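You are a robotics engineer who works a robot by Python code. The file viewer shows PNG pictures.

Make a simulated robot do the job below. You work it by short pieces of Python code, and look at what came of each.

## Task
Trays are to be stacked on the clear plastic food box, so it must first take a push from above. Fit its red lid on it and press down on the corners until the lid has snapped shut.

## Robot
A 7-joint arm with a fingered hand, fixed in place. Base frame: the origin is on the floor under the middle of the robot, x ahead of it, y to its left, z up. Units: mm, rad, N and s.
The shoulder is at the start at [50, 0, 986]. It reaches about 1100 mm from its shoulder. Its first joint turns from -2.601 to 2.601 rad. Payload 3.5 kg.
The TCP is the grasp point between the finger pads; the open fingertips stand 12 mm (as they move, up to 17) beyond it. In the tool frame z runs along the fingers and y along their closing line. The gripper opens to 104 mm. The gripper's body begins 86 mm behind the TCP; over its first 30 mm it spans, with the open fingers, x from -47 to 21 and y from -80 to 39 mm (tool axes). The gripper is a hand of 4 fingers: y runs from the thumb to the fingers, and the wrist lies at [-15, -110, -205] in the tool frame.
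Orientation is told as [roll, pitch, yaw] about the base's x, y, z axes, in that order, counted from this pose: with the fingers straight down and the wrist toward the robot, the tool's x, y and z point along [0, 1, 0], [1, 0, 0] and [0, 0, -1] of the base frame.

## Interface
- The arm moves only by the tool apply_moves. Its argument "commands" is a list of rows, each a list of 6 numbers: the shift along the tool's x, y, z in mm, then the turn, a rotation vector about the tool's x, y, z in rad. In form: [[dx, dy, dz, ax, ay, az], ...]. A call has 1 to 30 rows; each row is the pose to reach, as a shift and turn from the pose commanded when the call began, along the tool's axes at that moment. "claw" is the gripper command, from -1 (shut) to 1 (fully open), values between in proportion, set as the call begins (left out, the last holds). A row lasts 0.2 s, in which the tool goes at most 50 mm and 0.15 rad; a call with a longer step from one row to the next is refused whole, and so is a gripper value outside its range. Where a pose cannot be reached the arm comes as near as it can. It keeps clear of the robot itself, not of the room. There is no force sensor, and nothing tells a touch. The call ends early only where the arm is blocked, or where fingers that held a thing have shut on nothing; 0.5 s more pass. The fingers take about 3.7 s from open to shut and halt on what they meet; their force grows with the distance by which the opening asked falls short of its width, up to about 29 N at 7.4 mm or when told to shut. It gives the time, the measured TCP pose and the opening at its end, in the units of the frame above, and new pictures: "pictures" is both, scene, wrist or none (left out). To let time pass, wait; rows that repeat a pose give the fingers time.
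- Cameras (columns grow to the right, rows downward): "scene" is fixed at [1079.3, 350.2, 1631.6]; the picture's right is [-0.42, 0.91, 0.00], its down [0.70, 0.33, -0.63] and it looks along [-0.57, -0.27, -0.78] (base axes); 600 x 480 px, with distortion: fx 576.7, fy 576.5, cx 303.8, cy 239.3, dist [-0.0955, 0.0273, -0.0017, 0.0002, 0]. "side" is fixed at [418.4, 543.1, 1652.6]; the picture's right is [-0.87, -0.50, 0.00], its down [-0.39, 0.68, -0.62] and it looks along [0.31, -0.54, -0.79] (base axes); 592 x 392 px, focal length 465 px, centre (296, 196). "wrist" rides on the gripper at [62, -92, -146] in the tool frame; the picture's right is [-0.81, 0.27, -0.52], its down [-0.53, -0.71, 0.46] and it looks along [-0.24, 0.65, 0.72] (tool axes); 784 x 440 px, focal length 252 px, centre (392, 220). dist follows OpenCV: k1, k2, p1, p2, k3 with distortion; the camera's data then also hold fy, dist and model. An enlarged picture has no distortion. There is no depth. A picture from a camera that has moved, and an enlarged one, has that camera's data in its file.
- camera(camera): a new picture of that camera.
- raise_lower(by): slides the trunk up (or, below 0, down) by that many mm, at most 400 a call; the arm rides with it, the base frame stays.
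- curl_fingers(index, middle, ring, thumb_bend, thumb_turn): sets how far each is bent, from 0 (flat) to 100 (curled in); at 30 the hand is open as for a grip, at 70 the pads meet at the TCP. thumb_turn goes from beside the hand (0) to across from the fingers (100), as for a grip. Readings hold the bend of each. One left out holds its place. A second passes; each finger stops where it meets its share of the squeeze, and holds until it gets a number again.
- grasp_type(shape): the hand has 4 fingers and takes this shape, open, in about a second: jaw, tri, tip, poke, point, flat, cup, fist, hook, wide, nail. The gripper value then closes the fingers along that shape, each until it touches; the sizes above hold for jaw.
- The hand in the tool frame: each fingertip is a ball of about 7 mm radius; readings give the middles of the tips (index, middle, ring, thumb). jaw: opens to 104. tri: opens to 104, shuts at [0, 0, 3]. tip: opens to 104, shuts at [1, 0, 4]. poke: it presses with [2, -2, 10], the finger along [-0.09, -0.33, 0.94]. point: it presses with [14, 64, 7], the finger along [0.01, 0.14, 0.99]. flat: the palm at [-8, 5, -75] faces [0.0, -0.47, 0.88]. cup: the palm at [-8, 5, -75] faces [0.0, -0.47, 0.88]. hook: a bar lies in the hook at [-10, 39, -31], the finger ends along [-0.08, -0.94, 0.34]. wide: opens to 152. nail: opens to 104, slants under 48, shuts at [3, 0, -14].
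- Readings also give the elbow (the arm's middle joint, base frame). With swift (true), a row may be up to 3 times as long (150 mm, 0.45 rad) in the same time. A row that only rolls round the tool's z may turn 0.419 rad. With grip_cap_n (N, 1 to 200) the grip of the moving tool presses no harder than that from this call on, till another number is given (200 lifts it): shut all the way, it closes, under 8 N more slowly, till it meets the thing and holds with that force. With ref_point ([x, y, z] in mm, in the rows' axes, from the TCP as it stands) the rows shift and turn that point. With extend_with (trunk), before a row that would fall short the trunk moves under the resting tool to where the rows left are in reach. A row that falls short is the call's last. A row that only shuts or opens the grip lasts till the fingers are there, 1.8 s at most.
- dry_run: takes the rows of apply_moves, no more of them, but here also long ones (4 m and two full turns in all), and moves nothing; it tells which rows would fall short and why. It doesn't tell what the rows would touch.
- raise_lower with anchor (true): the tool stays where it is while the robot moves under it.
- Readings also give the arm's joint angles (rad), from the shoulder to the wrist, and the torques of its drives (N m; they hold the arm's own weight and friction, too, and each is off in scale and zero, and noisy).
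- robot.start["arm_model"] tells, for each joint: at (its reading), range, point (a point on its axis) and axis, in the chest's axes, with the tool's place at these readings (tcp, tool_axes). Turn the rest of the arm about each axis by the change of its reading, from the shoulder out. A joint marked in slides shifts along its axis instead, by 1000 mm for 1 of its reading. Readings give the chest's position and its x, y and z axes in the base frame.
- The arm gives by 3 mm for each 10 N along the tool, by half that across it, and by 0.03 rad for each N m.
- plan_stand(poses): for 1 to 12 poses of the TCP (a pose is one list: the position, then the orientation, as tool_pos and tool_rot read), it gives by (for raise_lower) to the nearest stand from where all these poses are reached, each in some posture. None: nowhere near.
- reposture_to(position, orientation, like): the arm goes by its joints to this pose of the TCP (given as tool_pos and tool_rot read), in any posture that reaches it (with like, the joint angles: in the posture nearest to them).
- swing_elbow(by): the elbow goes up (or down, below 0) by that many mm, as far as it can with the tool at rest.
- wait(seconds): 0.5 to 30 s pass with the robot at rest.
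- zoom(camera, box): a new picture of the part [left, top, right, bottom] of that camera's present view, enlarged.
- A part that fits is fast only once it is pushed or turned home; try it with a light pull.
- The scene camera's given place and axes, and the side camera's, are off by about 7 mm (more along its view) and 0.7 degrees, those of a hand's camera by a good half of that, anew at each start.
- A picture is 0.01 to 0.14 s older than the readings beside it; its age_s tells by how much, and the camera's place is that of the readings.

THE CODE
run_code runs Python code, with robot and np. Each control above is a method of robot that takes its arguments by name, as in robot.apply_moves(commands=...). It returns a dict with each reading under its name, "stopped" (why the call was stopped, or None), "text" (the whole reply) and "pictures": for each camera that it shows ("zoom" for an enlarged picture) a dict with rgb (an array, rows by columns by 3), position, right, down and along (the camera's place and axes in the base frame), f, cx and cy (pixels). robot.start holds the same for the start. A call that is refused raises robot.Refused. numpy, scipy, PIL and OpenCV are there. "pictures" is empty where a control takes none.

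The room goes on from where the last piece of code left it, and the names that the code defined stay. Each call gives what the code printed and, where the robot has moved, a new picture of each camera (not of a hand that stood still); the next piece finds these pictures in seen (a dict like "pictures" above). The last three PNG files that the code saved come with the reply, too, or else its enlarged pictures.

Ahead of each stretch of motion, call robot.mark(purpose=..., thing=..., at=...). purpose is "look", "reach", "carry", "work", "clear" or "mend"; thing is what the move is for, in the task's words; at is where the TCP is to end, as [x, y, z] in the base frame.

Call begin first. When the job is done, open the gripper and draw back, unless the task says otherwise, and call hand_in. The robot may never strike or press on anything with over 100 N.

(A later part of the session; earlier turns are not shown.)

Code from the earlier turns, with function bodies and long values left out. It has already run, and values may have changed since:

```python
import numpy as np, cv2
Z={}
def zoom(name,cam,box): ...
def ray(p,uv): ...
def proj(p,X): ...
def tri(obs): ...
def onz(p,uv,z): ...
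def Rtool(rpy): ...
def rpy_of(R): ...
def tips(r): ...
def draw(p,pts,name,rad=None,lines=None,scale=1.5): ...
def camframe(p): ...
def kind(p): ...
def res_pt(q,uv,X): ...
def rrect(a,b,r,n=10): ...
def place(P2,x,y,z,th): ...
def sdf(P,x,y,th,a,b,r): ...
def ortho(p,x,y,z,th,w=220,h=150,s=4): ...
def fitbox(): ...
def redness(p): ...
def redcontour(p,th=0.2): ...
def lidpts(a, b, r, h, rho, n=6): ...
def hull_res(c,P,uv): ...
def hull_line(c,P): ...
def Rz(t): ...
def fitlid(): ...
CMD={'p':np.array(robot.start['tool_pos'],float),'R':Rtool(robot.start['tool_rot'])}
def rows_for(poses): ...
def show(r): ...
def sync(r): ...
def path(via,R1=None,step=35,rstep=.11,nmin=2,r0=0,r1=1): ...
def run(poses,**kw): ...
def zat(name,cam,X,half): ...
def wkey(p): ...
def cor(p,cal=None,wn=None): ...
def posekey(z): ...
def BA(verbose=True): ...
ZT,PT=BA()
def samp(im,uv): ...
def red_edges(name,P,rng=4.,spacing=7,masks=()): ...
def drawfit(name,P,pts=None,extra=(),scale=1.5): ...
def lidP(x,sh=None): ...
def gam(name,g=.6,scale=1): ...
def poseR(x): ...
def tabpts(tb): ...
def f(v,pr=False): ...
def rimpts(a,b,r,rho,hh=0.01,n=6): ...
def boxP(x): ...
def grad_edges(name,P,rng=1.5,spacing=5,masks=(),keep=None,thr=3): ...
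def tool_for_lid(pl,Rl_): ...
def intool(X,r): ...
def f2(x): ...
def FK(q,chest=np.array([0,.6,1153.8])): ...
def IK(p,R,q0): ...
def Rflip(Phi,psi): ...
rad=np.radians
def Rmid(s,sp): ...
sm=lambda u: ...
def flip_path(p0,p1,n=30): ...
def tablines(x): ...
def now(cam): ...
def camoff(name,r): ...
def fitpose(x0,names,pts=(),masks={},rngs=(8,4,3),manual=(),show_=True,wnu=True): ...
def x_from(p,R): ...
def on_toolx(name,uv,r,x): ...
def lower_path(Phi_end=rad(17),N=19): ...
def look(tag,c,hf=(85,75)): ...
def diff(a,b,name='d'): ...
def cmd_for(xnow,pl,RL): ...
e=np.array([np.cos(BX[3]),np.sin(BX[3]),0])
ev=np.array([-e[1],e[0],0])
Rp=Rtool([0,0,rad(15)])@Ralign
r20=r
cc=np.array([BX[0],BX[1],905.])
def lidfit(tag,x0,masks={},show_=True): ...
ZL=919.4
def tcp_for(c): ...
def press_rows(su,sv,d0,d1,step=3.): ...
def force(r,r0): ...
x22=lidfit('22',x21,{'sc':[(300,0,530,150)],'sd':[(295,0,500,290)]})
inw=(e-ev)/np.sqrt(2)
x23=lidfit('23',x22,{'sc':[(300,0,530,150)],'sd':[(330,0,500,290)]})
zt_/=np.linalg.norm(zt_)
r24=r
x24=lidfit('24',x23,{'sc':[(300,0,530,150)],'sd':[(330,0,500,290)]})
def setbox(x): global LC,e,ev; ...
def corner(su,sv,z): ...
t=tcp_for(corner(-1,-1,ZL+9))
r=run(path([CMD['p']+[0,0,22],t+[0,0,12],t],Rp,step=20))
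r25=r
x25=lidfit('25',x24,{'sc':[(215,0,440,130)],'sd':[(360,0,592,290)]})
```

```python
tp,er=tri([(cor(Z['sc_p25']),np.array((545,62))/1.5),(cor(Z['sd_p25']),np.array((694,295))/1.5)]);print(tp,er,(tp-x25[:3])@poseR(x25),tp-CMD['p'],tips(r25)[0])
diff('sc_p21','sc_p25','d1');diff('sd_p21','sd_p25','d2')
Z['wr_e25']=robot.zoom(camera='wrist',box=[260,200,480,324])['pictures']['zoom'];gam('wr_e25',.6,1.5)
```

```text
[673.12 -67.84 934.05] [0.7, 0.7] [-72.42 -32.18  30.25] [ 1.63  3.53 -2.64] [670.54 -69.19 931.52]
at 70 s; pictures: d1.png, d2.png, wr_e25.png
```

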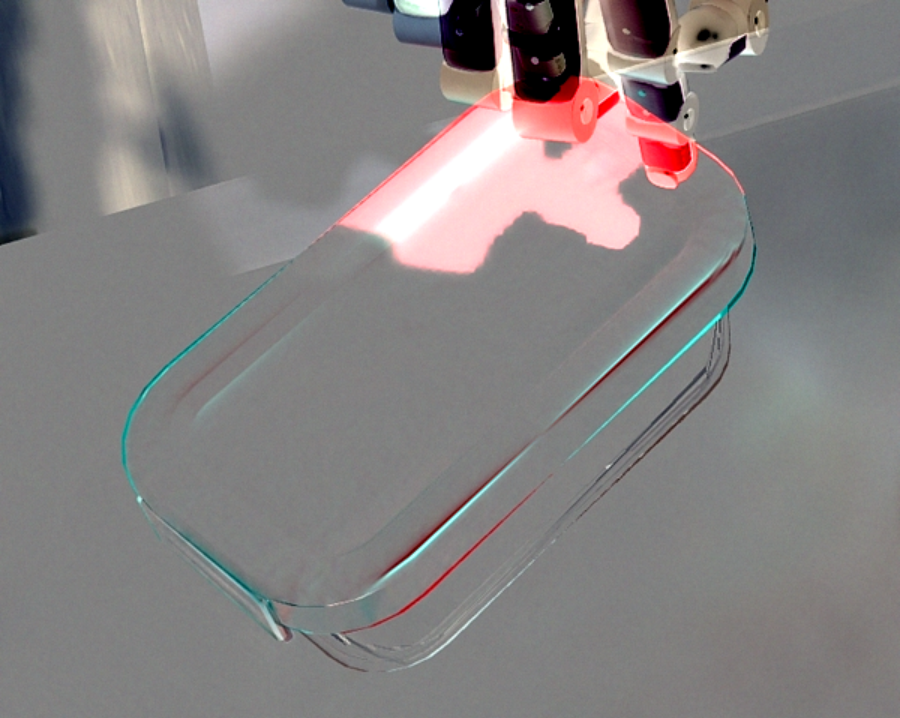

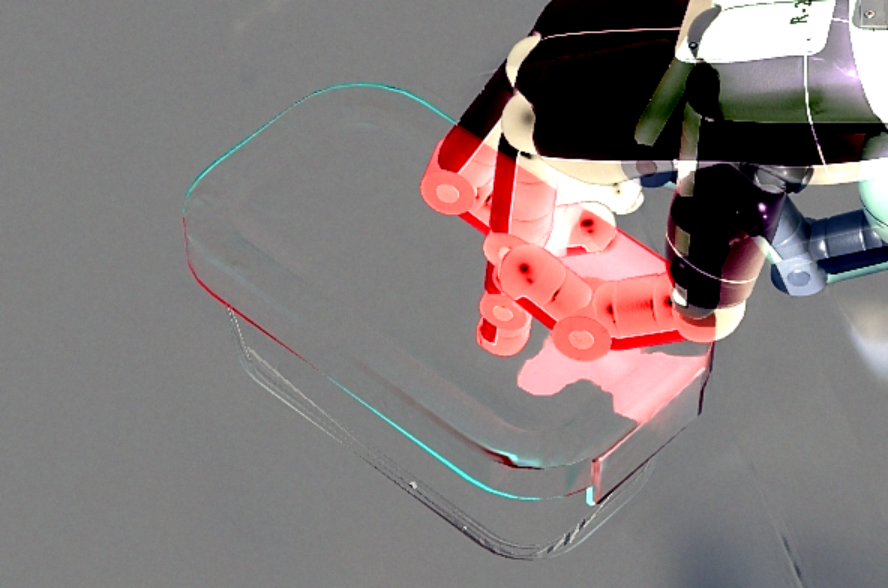

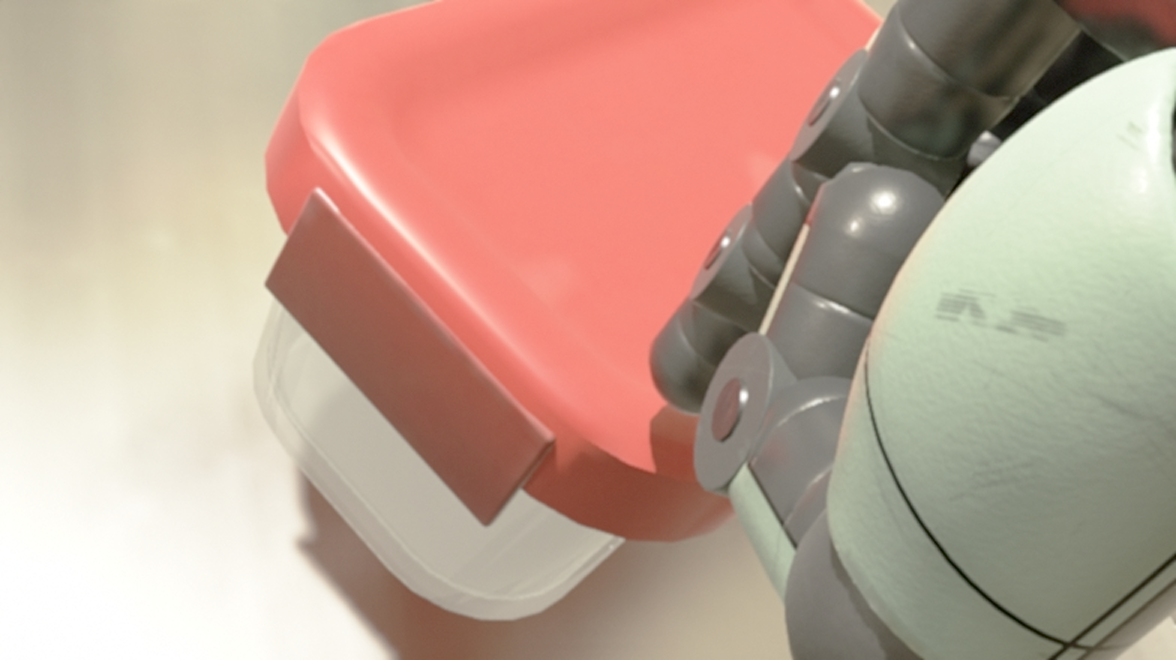

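```python
OFF=tp-CMD['p'];setbox(x25)
def corner(su,sv,z): return LC+su*67*e+sv*30*ev+[0,0,z]
def press(su,sv,d=16):
    inw=-(su*e+sv*ev)/np.sqrt(2)
    return [(tcp_for(corner(su,sv,ZL-a))+max(a,0)*(.10*zt_+.04*inw),Rp) for a in(-3,1,5,9,13,d)]
robot.mark(purpose='work',thing='corner of the red lid',at=[float(v) for v in press(-1,-1)[-1][0]])
r=run(press(-1,-1));r26=r;force(r,r25)
look('26',cc,(80,64))
x26=lidfit('26',x25,{'sc':[(255,0,440,130)],'sd':[(380,0,592,290)]})
```

```text
t 71.0 stopped None pos [676.4, -69.8, 926.5] rot [0.098, -0.342, 0.241] w 0.0 | cmd [679.07 -69.3  913.04] [0.0955, -0.3362, 0.2456]
  bend [70.0, 93.0, 95.0, 100.0, 100.0] tips [[2.1, 1.5, 2.8], [-9.5, -3.6, -47.2], [-25.8, -7.1, -55.0], [6.0, -3.1, -40.9]]
  q [0.302, 1.417, 0.049, 0.049, 0.85, -0.728, -0.979] tau [0.72, -6.75, 5.94, 3.87, -3.63, -2.16, -0.88] chest [-3.0, 0.8, 1155.6]
  force by torque 36 N, give 13.5 mm
lid [750.69 -52.81 903.48] [  0.34  -0.06 -12.89] med res 0.21 wn [-0. -0. -0.] [-0.  0.  0.] {'sc_p26': 115, 'sd_p26': 95}
corner z [903.62 903.19 903.34 903.76] shift -0.48 -0.77
at 71 s; pictures: scene, wrist, side, sc_p26.png, sd_p26.png
```

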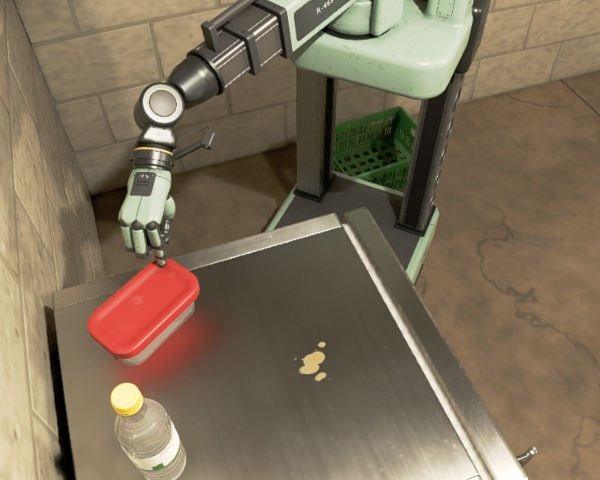

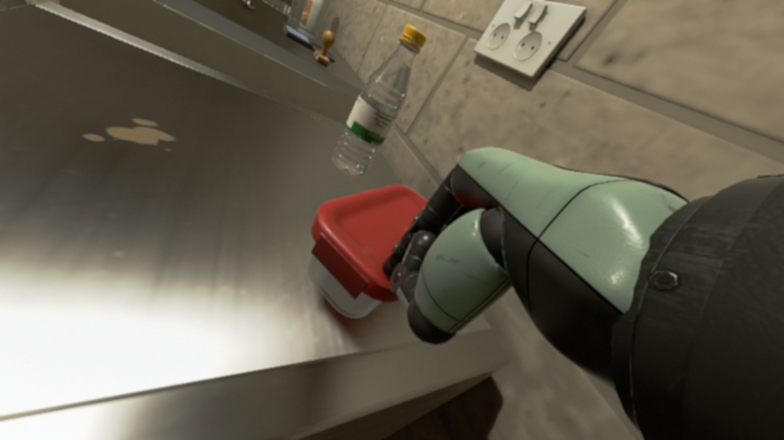

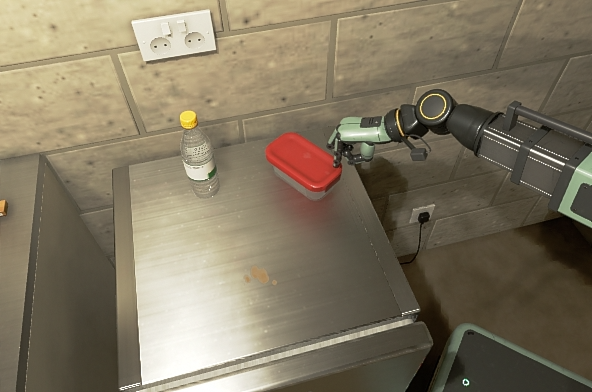

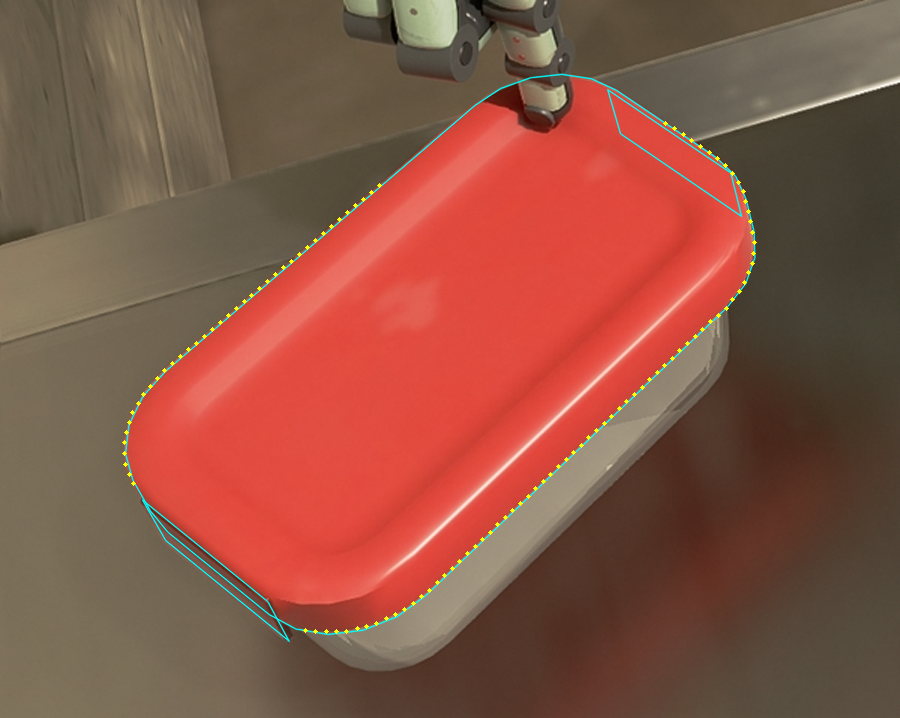

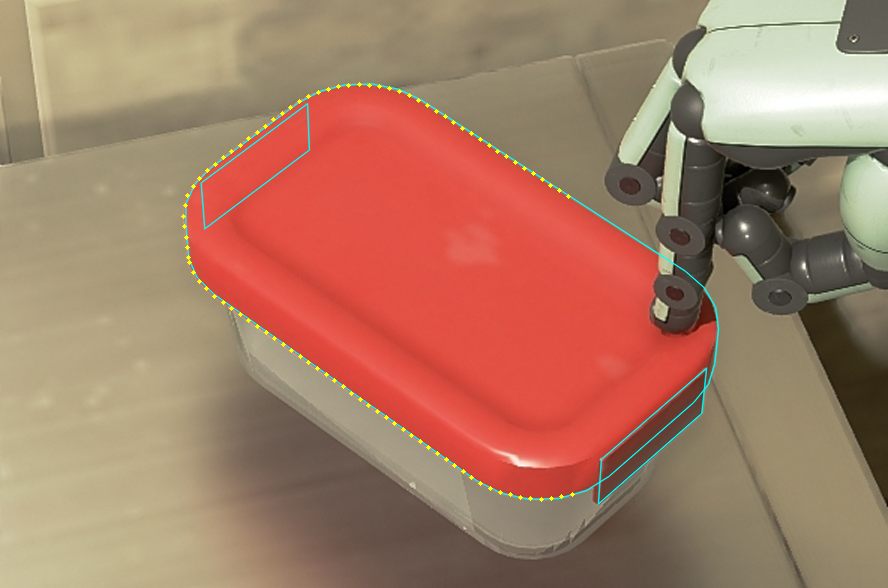

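```python
def press(su,sv,d=19):
    inw=-(su*e+sv*ev)/np.sqrt(2)
    return [(tcp_for(corner(su,sv,ZL-a))+max(a,0)*(.10*zt_+.04*inw),Rp) for a in(-3,1,6,11,16,d)]
def hop(frm,to):
    a=tcp_for(corner(*frm,ZL));b=tcp_for(corner(*to,ZL));keep=CMD['p'].copy()
    ps=[((keep+a)/2,Rp),(a+[0,0,1],Rp)]
    CMD['p']=a+[0,0,1];ps+=path([a+[0,0,22],b+[0,0,24],b+[0,0,9]],Rp,step=30);CMD['p']=keep
    return ps
r=run(press(-1,-1)[-1:]*2);force(r,r25)
if not r['stopped']:
    robot.mark(purpose='work',thing='corner of the red lid',at=[float(v) for v in press(1,-1)[-1][0]])
    r=run(hop((-1,-1),(1,-1))+press(1,-1));r27=r;force(r,{'joint torques':[0,20.5]})
    look('27',cc,(80,64))
    x27=lidfit('27',x25,{'sc':[(0,0,400,330)],'sd':[(215,0,592,175)]})
```

```text
t 72.5 stopped None pos [676.0, -69.9, 926.2] rot [0.099, -0.347, 0.243] w 0.0 | cmd [679.43 -69.08 910.04] [0.0955, -0.3362, 0.2456]
  bend [70.0, 93.0, 95.0, 100.0, 100.0] tips [[2.6, 1.5, 3.7], [-9.5, -3.6, -47.2], [-25.8, -7.1, -55.0], [6.0, -3.1, -40.9]]
  q [0.304, 1.415, 0.049, 0.049, 0.857, -0.724, -0.986] tau [0.68, -10.24, 7.47, 5.2, -4.45, -2.42, -0.98] chest [-3.5, 0.8, 1155.2]
  force by torque 42 N, give 16.2 mm
t 76.0 stopped None pos [805.9, -103.5, 925.8] rot [0.105, -0.35, 0.238] w 0.0 | cmd [808.97 -98.89 910.04] [0.0955, -0.3362, 0.2456]
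  bend [69.0, 93.0, 95.0, 100.0, 100.0] tips [[1.9, 3.4, 3.9], [-9.5, -3.6, -47.2], [-25.8, -7.1, -55.0], [6.0, -3.1, -40.9]]
  q [0.29, 1.445, 0.115, 0.115, 0.827, -0.733, -0.937] tau [-3.41, -9.63, 3.71, 0.96, -3.41, -3.6, -0.93] chest [-4.2, 0.1, 1154.9]
  force by torque 39 N, give 15.8 mm
lid [753.21 -53.41 906.57] [  1.65   2.87 -12.11] med res 0.2 wn [ 0. -0.  0.] [ 0.  0. -0.] {'sc_p27': 68, 'sd_p27': 78}
corner z [911.22 909.14 901.93 904.01] shift 2.11 -0.79
at 76 s; pictures: scene, wrist, side, sc_p27.png, sd_p27.png
```

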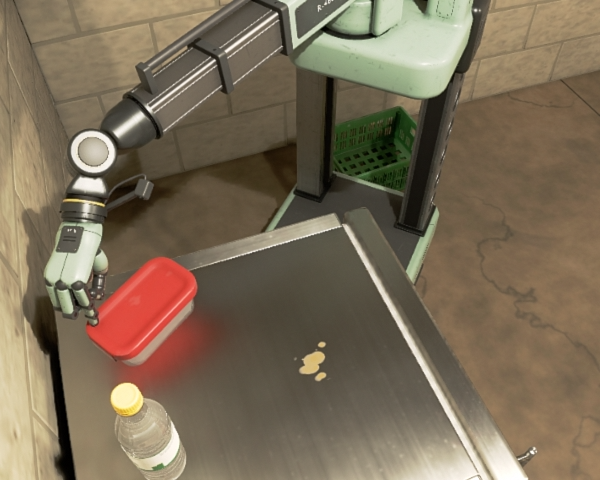

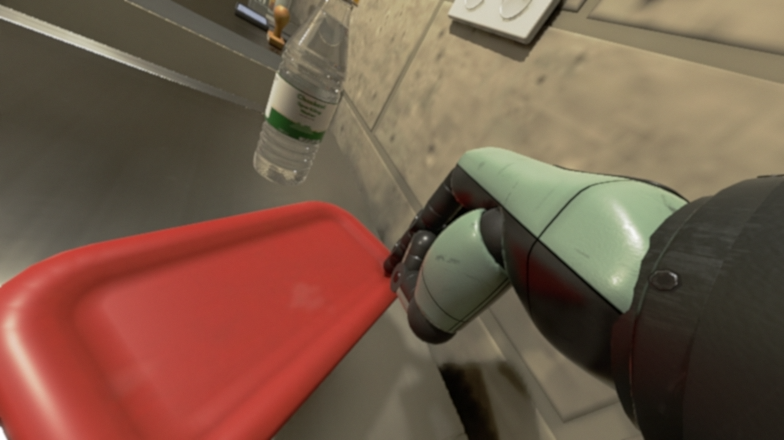

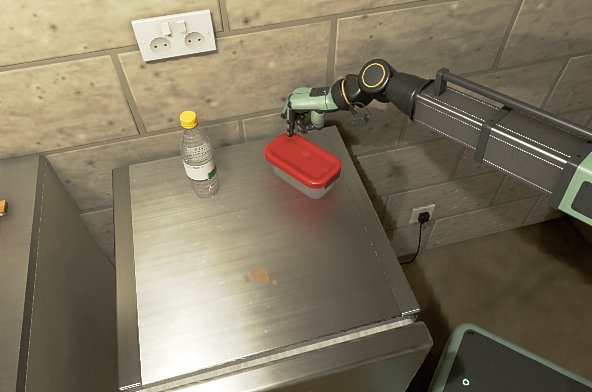

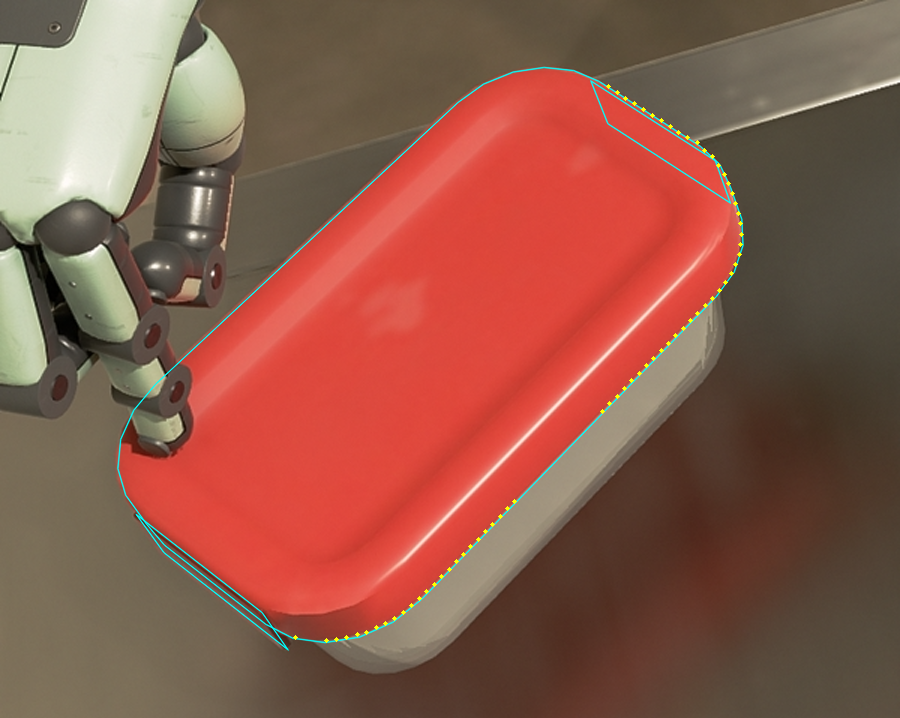

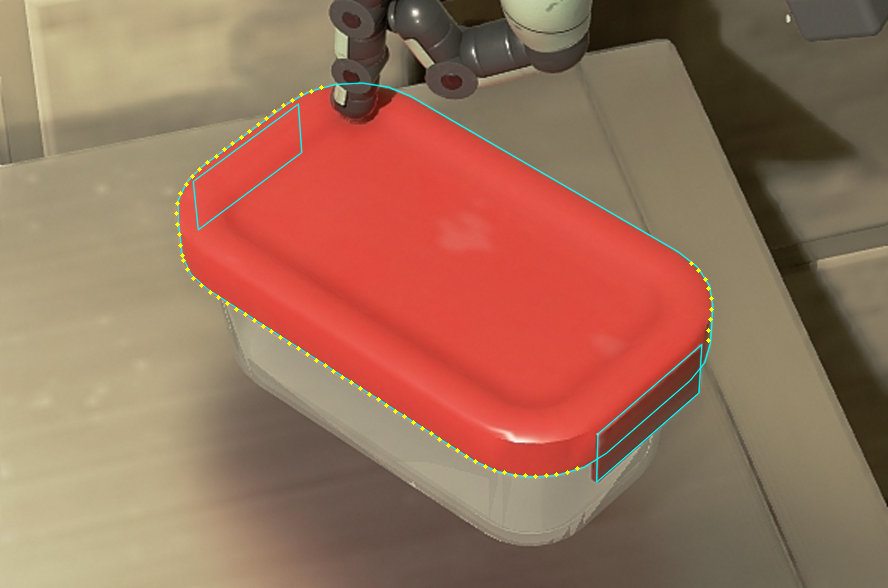

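```python
a=tcp_for(corner(1,-1,ZL));keep=CMD['p'].copy();inw=-(e-ev)/np.sqrt(2)
ps=[(keep+(a-keep)*s+inw*1.5*np.sin(np.pi*min(s,.9)),Rp) for s in(.25,.5,.75,1.)]
def corner(su,sv,z): return LC+su*63.5*e+sv*27.5*ev+[0,0,z]
b=tcp_for(corner(1,1,ZL))
CMD['p']=ps[-1][0].copy();ps+=path([a+[0,0,20],b+[0,0,20],b+[0,0,9]],Rp,step=22);CMD['p']=keep
robot.mark(purpose='reach',thing='corner of the red lid',at=[float(v) for v in b])
r=run(ps);r28=r
look('28',cc,(80,64))
x28=lidfit('28',x25,{'sc':[(0,0,300,350)],'sd':[(100,0,400,150)]})
```

```text
t 78.3 stopped None pos [817.2, -44.1, 936.2] rot [0.099, -0.328, 0.244] w 0.0 | cmd [817.22 -43.67 938.04] [0.0955, -0.3362, 0.2456]
  bend [71.0, 93.0, 95.0, 100.0, 100.0] tips [[2.9, -0.2, 3.0], [-9.5, -3.6, -47.2], [-25.8, -7.1, -55.0], [6.0, -3.1, -40.9]]
  q [0.194, 1.471, 0.113, 0.113, 0.716, -0.7, -0.794] tau [0.79, 20.34, -0.67, -3.63, 0.48, 0.5, -0.38] chest [0.5, 0.6, 1154.7]
lid [751.06 -51.48 903.74] [  0.29  -0.01 -12.1 ] med res 0.17 wn [ 0. -0. -0.] [-0. -0. -0.] {'sc_p28': 99, 'sd_p28': 66}
corner z [903.91 903.55 903.56 903.93] shift -0.42 0.61
at 78 s; pictures: scene, wrist, side, sc_p28.png, sd_p28.png
```

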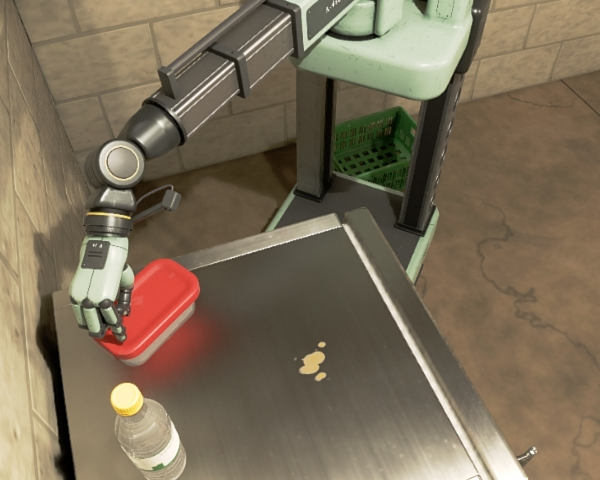

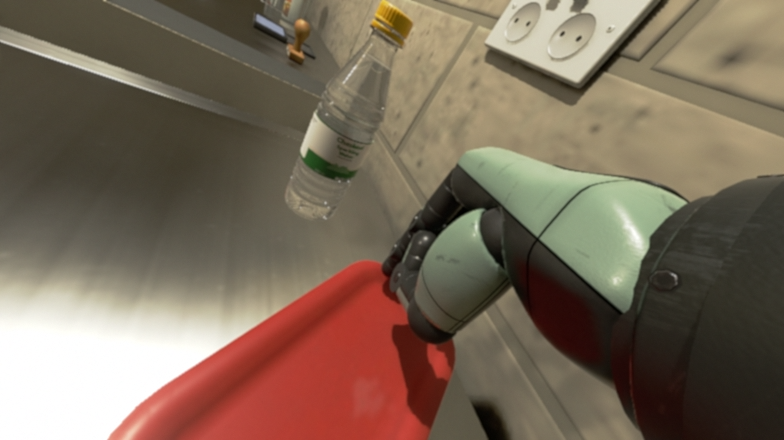

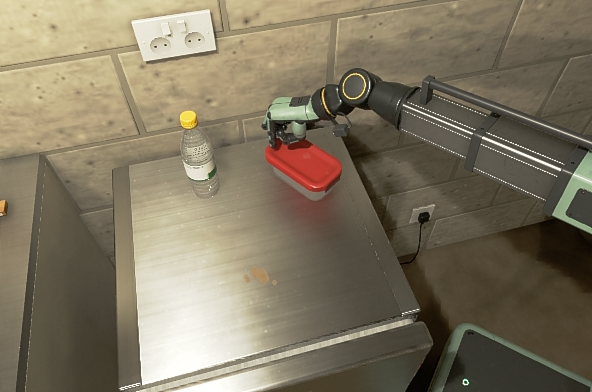

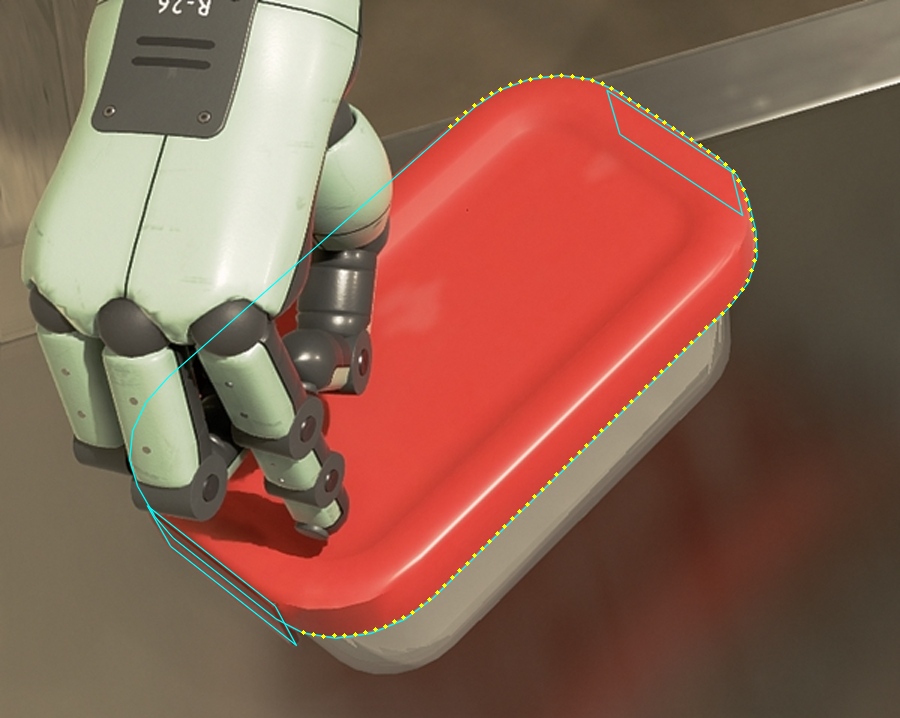

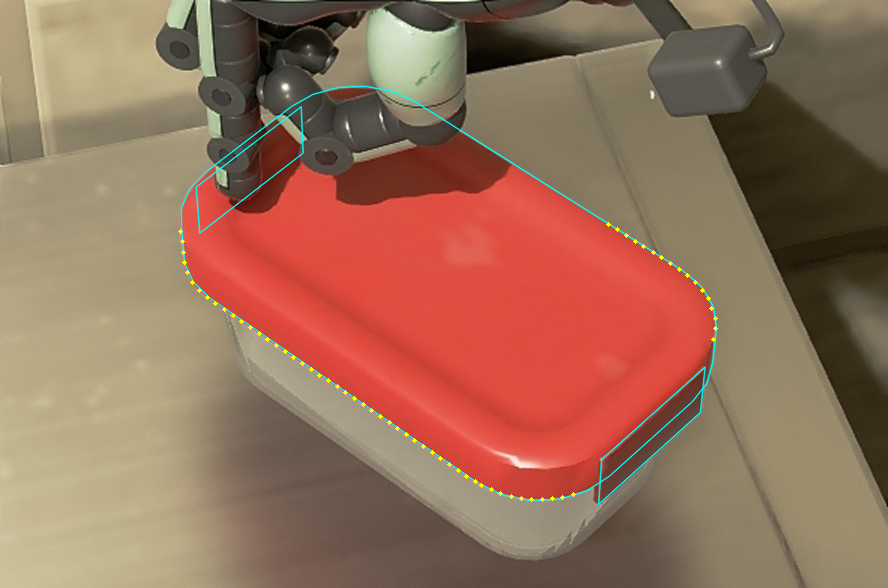

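```python
tp,er=tri([(cor(Z['sc_p28']),np.array((321,511))/1.5),(cor(Z['sd_p28']),np.array((238,175))/1.5)]);print(er,(tp-x28[:3])@poseR(x28),tp-CMD['p'])
print('corner 3 tip',(tri([(cor(Z['sc_p27']),np.array((164,425))/1.5),(cor(Z['sd_p27']),np.array((355,97))/1.5)])[0]-x27[:3])@poseR(x27))
OFF=(OFF+tp-CMD['p'])/2;setbox(x28)
def corner(su,sv,z): return LC+su*64.5*e+sv*28.5*ev+[0,0,z]
def press(su,sv,d=19):
    inw=-(su*e+sv*ev)/np.sqrt(2)
    return [(tcp_for(corner(su,sv,ZL-a))+max(a,0)*(.02*zt_+.05*inw),Rp) for a in(-3,1,6,11,16,d)]
robot.mark(purpose='work',thing='corner of the red lid',at=[float(v) for v in press(1,1)[-1][0]])
r=run(press(1,1));r29=r;force(r,r28)
look('29',cc,(80,64))
x29=lidfit('29',x28,{'sc':[(0,0,300,370)],'sd':[(100,0,400,150)]})
```

```text
[0.3, 0.3] [63.42 25.45 32.13] [ 1.15  3.63 -2.04]
corner 3 tip [ 64.17 -31.06  22.44]
t 80.0 stopped None pos [817.3, -42.0, 911.9] rot [0.1, -0.328, 0.244] w 0.0 | cmd [818.24 -41.03 909.74] [0.0955, -0.3362, 0.2456]
  bend [71.0, 93.0, 95.0, 100.0, 100.0] tips [[2.0, 0.7, 2.1], [-9.5, -3.6, -47.2], [-25.8, -7.1, -55.0], [6.0, -3.1, -40.9]]
  q [0.19, 1.435, 0.115, 0.115, 0.744, -0.668, -0.827] tau [2.56, 9.47, -3.08, -5.56, -1.44, -1.12, -0.7] chest [-1.5, -0.1, 1155.1]
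  force by torque 14 N, give 2.2 mm
lid [748.36 -49.8  924.04] [-25.55  15.57 -17.43] med res 0.11 wn [0. 0. 0.] [0. 0. 0.] {'sc_p29': 71, 'sd_p29': 50}
corner z [928.41 958.33 919.66 889.75] shift -3.4 1.69
at 80 s; pictures: scene, wrist, side, sc_p29.png, sd_p29.png
```

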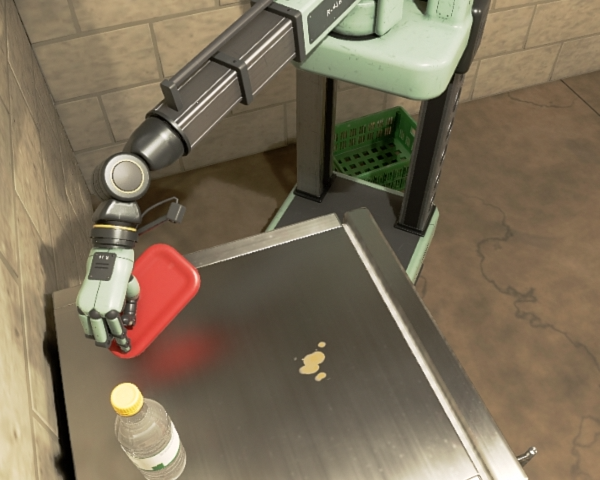

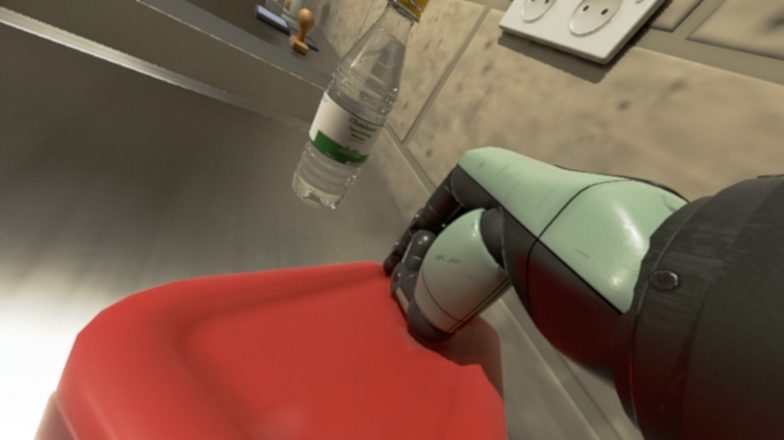

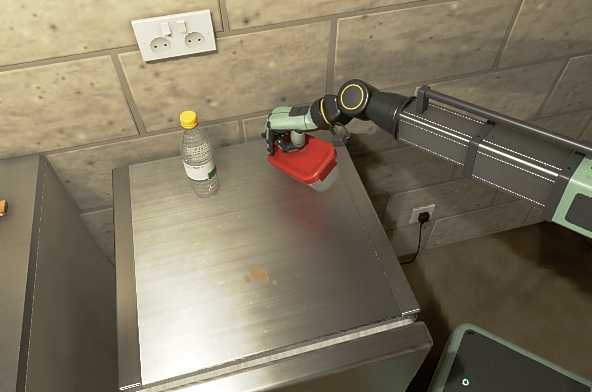

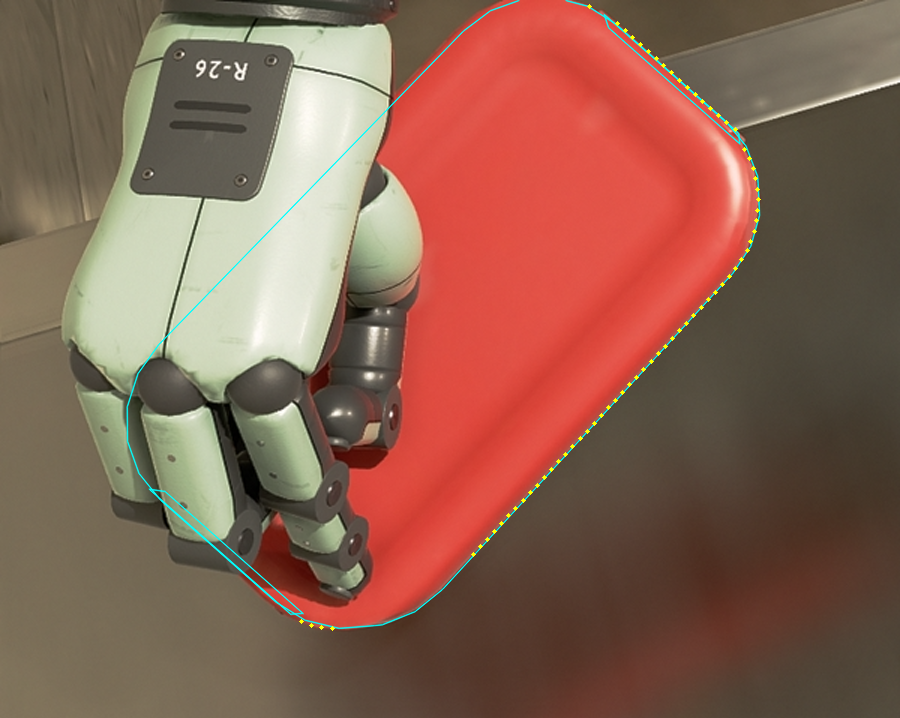

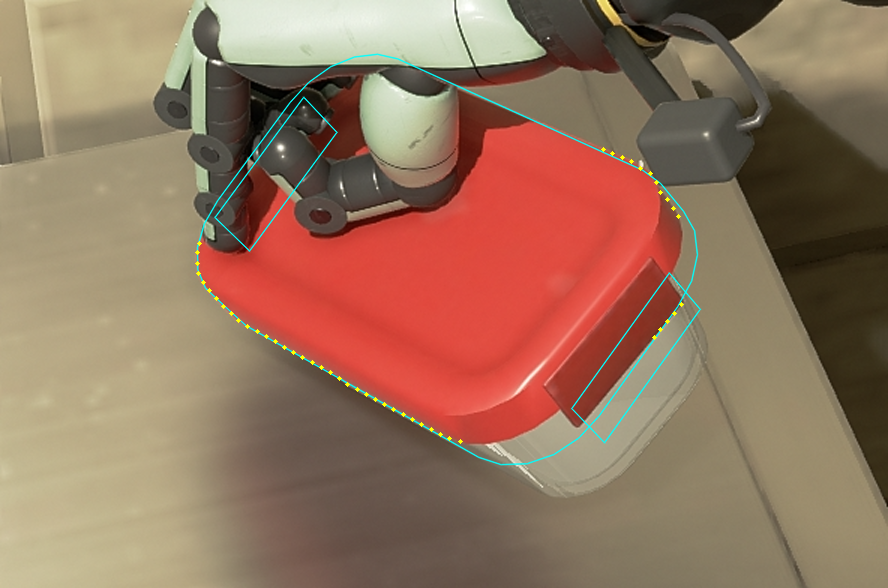

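```python
s=1/1.5
pts=[('sd_p29',0,(544*s,388*s)),('sd_p29',1,(652*s,259*s)),('sd_p29',2,(580*s,427*s)),('sd_p29',3,(685*s,299*s)),('sc_p29',0,(745*s,140*s)),('sc_p29',1,(611*s,16*s))]
x29=fitpose(np.r_[752,-48,930,rad(-22),rad(22),rad(-18)],['sc_p29','sd_p29'],[],rngs=(10,6,3),masks={'sc_p29':[(0,0,300,400)],'sd_p29':[(100,0,330,160),(420,60,520,130),(380,185,490,300)]},show_=False)
x29=fitpose(x29,['sc_p29','sd_p29'],pts[:3],rngs=(6,3),masks={'sc_p29':[(0,0,300,400)],'sd_p29':[(100,0,330,160),(420,60,520,130),(380,185,490,300)]})
Rx=poseR(x29);print('tilt',np.degrees(np.arccos(Rx[2,2])),'normal',Rx[:,2])
for a,b,rr in((69,33,14),(72,36,17),(65,29,10)):
    Wb=np.c_[rrect(a,b,rr),np.full(40,ZT-903.5)]@Rx.T+x29[:3];print('foot',Wb[Wb[:,2].argmin()])
print('com',x29[:3]+Rx@[0,0,-12])
```

```text
lid [749.4  -47.45 927.02] [-21.49  20.72 -20.58] med res 0.24 wn [ 0.  0. -0.] [ 0.  0. -0.] {'sc_p29': 82, 'sd_p29': 67}
lid [749.35 -47.49 926.92] [-21.38  20.65 -20.53] med res 0.27 wn [ 0. -0. -0.] [0. 0. 0.] {'sc_p29': 82, 'sd_p29': 67}
tilt 29.380980891488523 normal [0.44 0.23 0.87]
foot [790.63 -54.86 849.99]
foot [793.05 -53.84 848.52]
foot [787.42 -56.21 851.95]
com [744.13 -50.21 916.46]
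at 80 s; pictures: sc_p29.png, sd_p29.png
```

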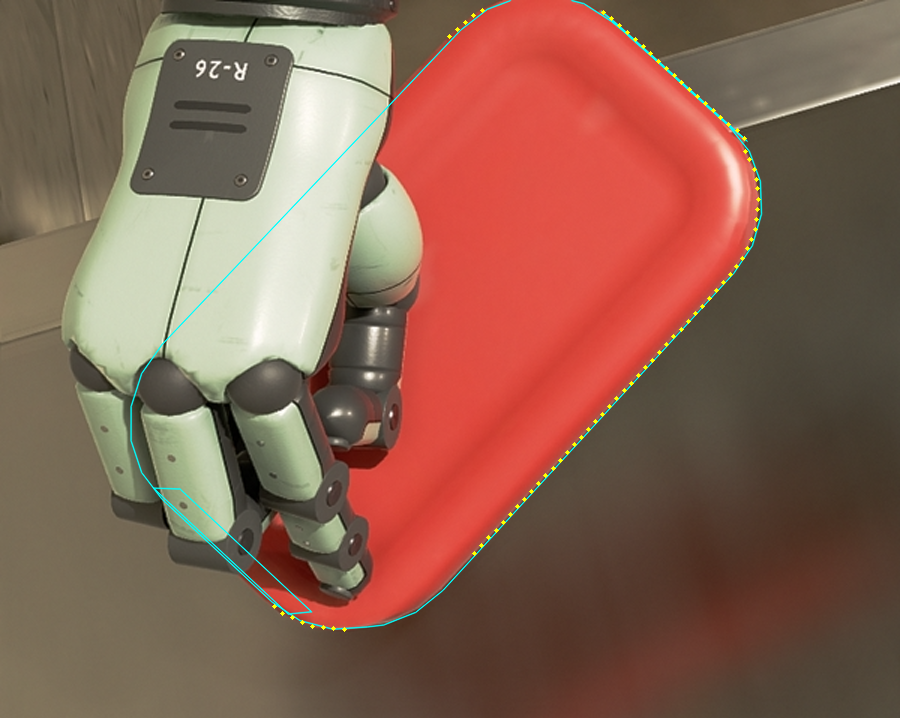

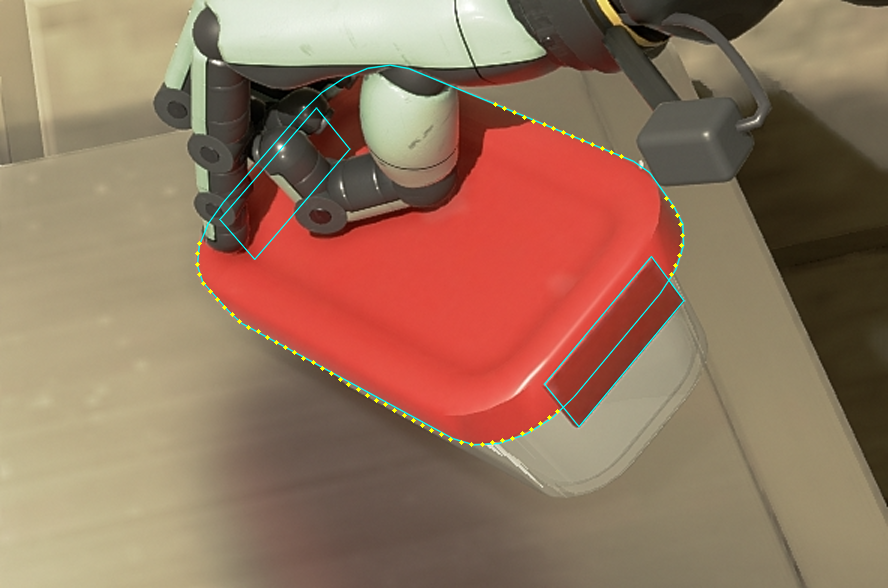

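```python
p0=CMD['p'].copy()
ps=[(p0+[-.1*d,-.05*d,d],Rp) for d in(3,6,9,11.5,13.5,15,16,17,18,20,24,28)]
robot.mark(purpose='mend',thing='clear plastic food box',at=[float(v) for v in ps[-1][0]])
r=run(ps);r30=r
look('30',cc,(80,64))
x30=fitpose(x28,['sc_p30','sd_p30'],[],rngs=(25,12,6,3),masks={'sc_p30':[(0,0,290,370)],'sd_p30':[(100,0,400,150)]})
```

```text
t 82.9 stopped None pos [817.0, -44.2, 934.7] rot [0.098, -0.328, 0.246] w 0.0 | cmd [815.44 -42.43 937.74] [0.0955, -0.3362, 0.2456]
  bend [71.0, 93.0, 95.0, 100.0, 100.0] tips [[2.5, 0.1, 3.1], [-9.5, -3.6, -47.2], [-25.8, -7.1, -55.0], [6.0, -3.1, -40.9]]
  q [0.192, 1.47, 0.112, 0.112, 0.717, -0.698, -0.796] tau [0.88, 21.02, -1.3, -4.17, 0.29, 0.41, -0.32] chest [0.0, 1.1, 1154.2]
lid [725.27 -62.22 903.83] [  0.34   0.18 -19.65] med res 0.18 wn [-0.  0.  0.] [-0.  0. -0.] {'sc_p30': 85, 'sd_p30': 83}
at 83 s; pictures: scene, wrist, side, sc_p30.png, sd_p30.png
```

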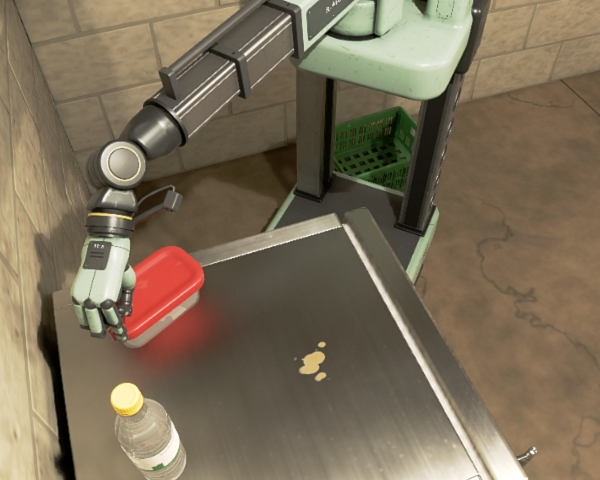

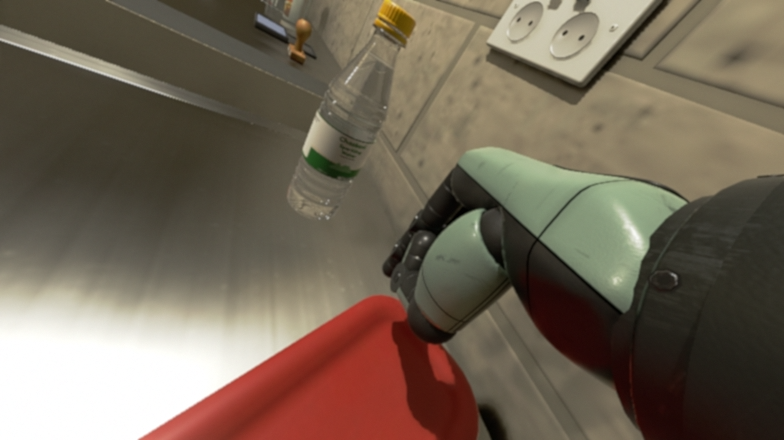

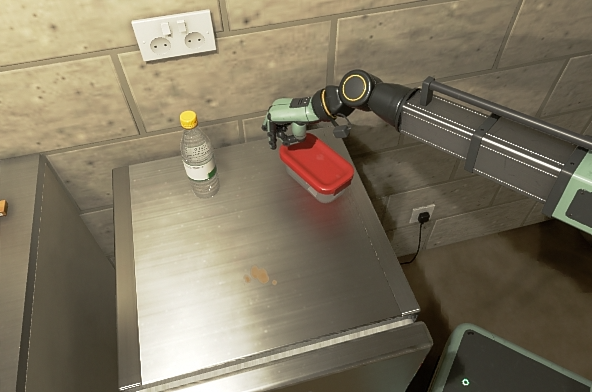

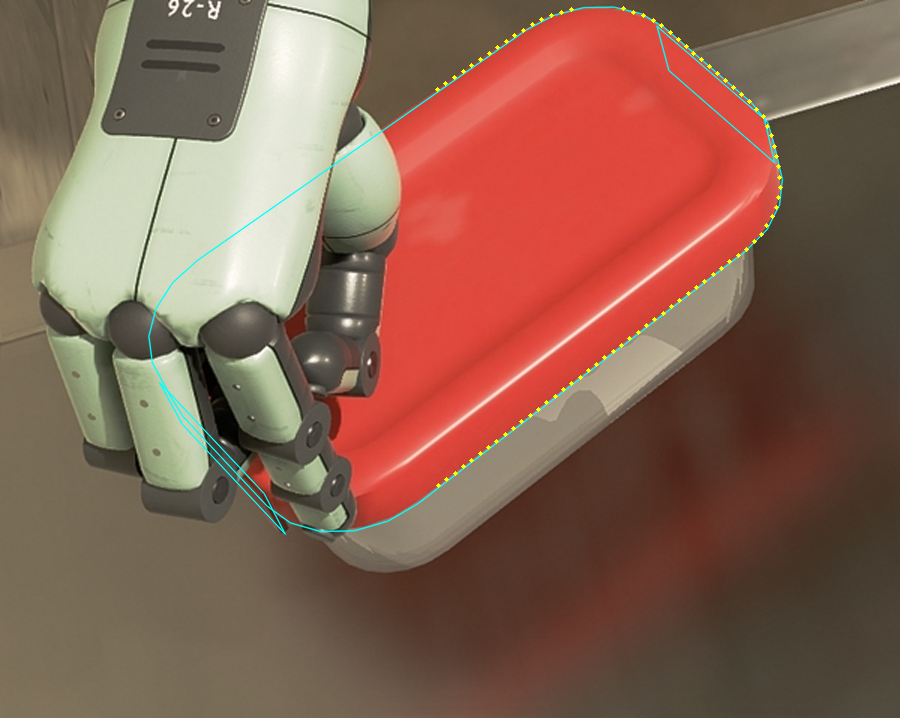

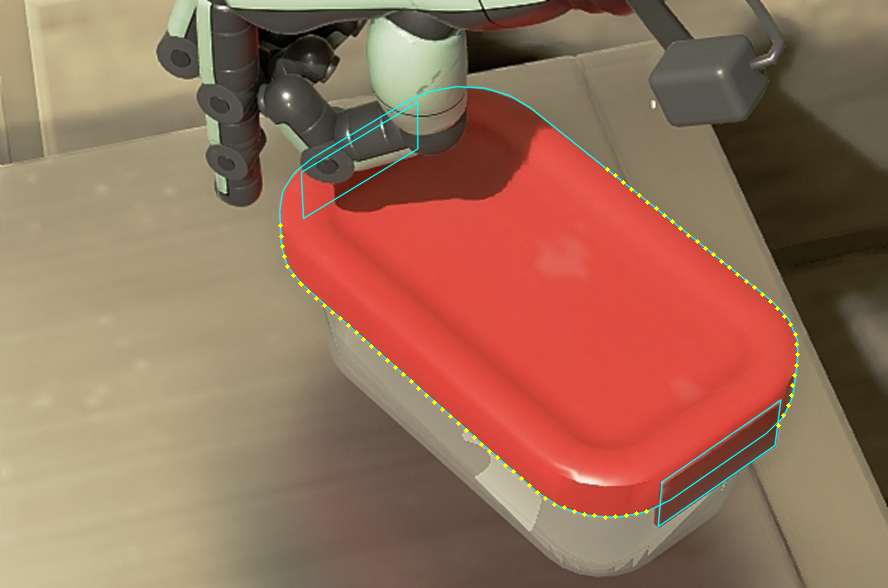

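```python
setbox(x30);cc=np.array([x30[0],x30[1],905.])
def corner(su,sv,z): return LC+su*56.5*e+sv*22.5*ev+[0,0,z]
def prow(su,sv,a): return (tcp_for(corner(su,sv,ZL-a))+max(a,0)*.06*zt_,Rp)
robot.mark(purpose='work',thing='corner of the red lid',at=[float(v) for v in prow(1,1,19)[0]])
r=run(path([prow(1,1,-11)[0],prow(1,1,-5)[0]],step=16)+[prow(1,1,a) for a in(-1,3,7)]);r31=r;force(r,r30)
def lidfit2(tag,x0,rngs=(5,3)):
    look(tag,cc,(80,64))
    x=fitpose(x0,['sc_p'+tag,'sd_p'+tag],[],rngs=rngs,masks={'sc_p'+tag:[(0,0,320,375),(80,300,200,430)],'sd_p'+tag:[(100,0,400,150),(385,228,490,345)]})
    C=np.array([[a*72,b*36,0] for a,b in((-1,1),(-1,-1),(1,-1),(1,1))])@poseR(x).T+x[:3];print('corner z',C[:,2]);return x
x31=lidfit2('31',x30)
```

```text
t 84.6 stopped None pos [784.5, -64.1, 923.1] rot [0.101, -0.333, 0.245] w 0.0 | cmd [785.03 -63.4  921.74] [0.0955, -0.3362, 0.2456]
  bend [71.0, 93.0, 95.0, 100.0, 100.0] tips [[1.9, 1.0, 2.8], [-9.5, -3.6, -47.2], [-25.8, -7.1, -55.0], [6.0, -3.1, -40.9]]
  q [0.237, 1.443, 0.099, 0.099, 0.775, -0.707, -0.874] tau [1.45, 13.0, -0.7, -3.52, -0.48, -0.38, -0.53] chest [-2.1, -0.4, 1155.8]
  force by torque 11 N, give 1.4 mm
lid [725.53 -62.03 904.19] [  0.29   0.02 -19.49] med res 0.16 wn [ 0.  0. -0.] [0. 0. 0.] {'sc_p31': 86, 'sd_p31': 63}
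corner z [904.4  904.03 903.98 904.35]
at 85 s; pictures: scene, wrist, side, sc_p31.png, sd_p31.png
```

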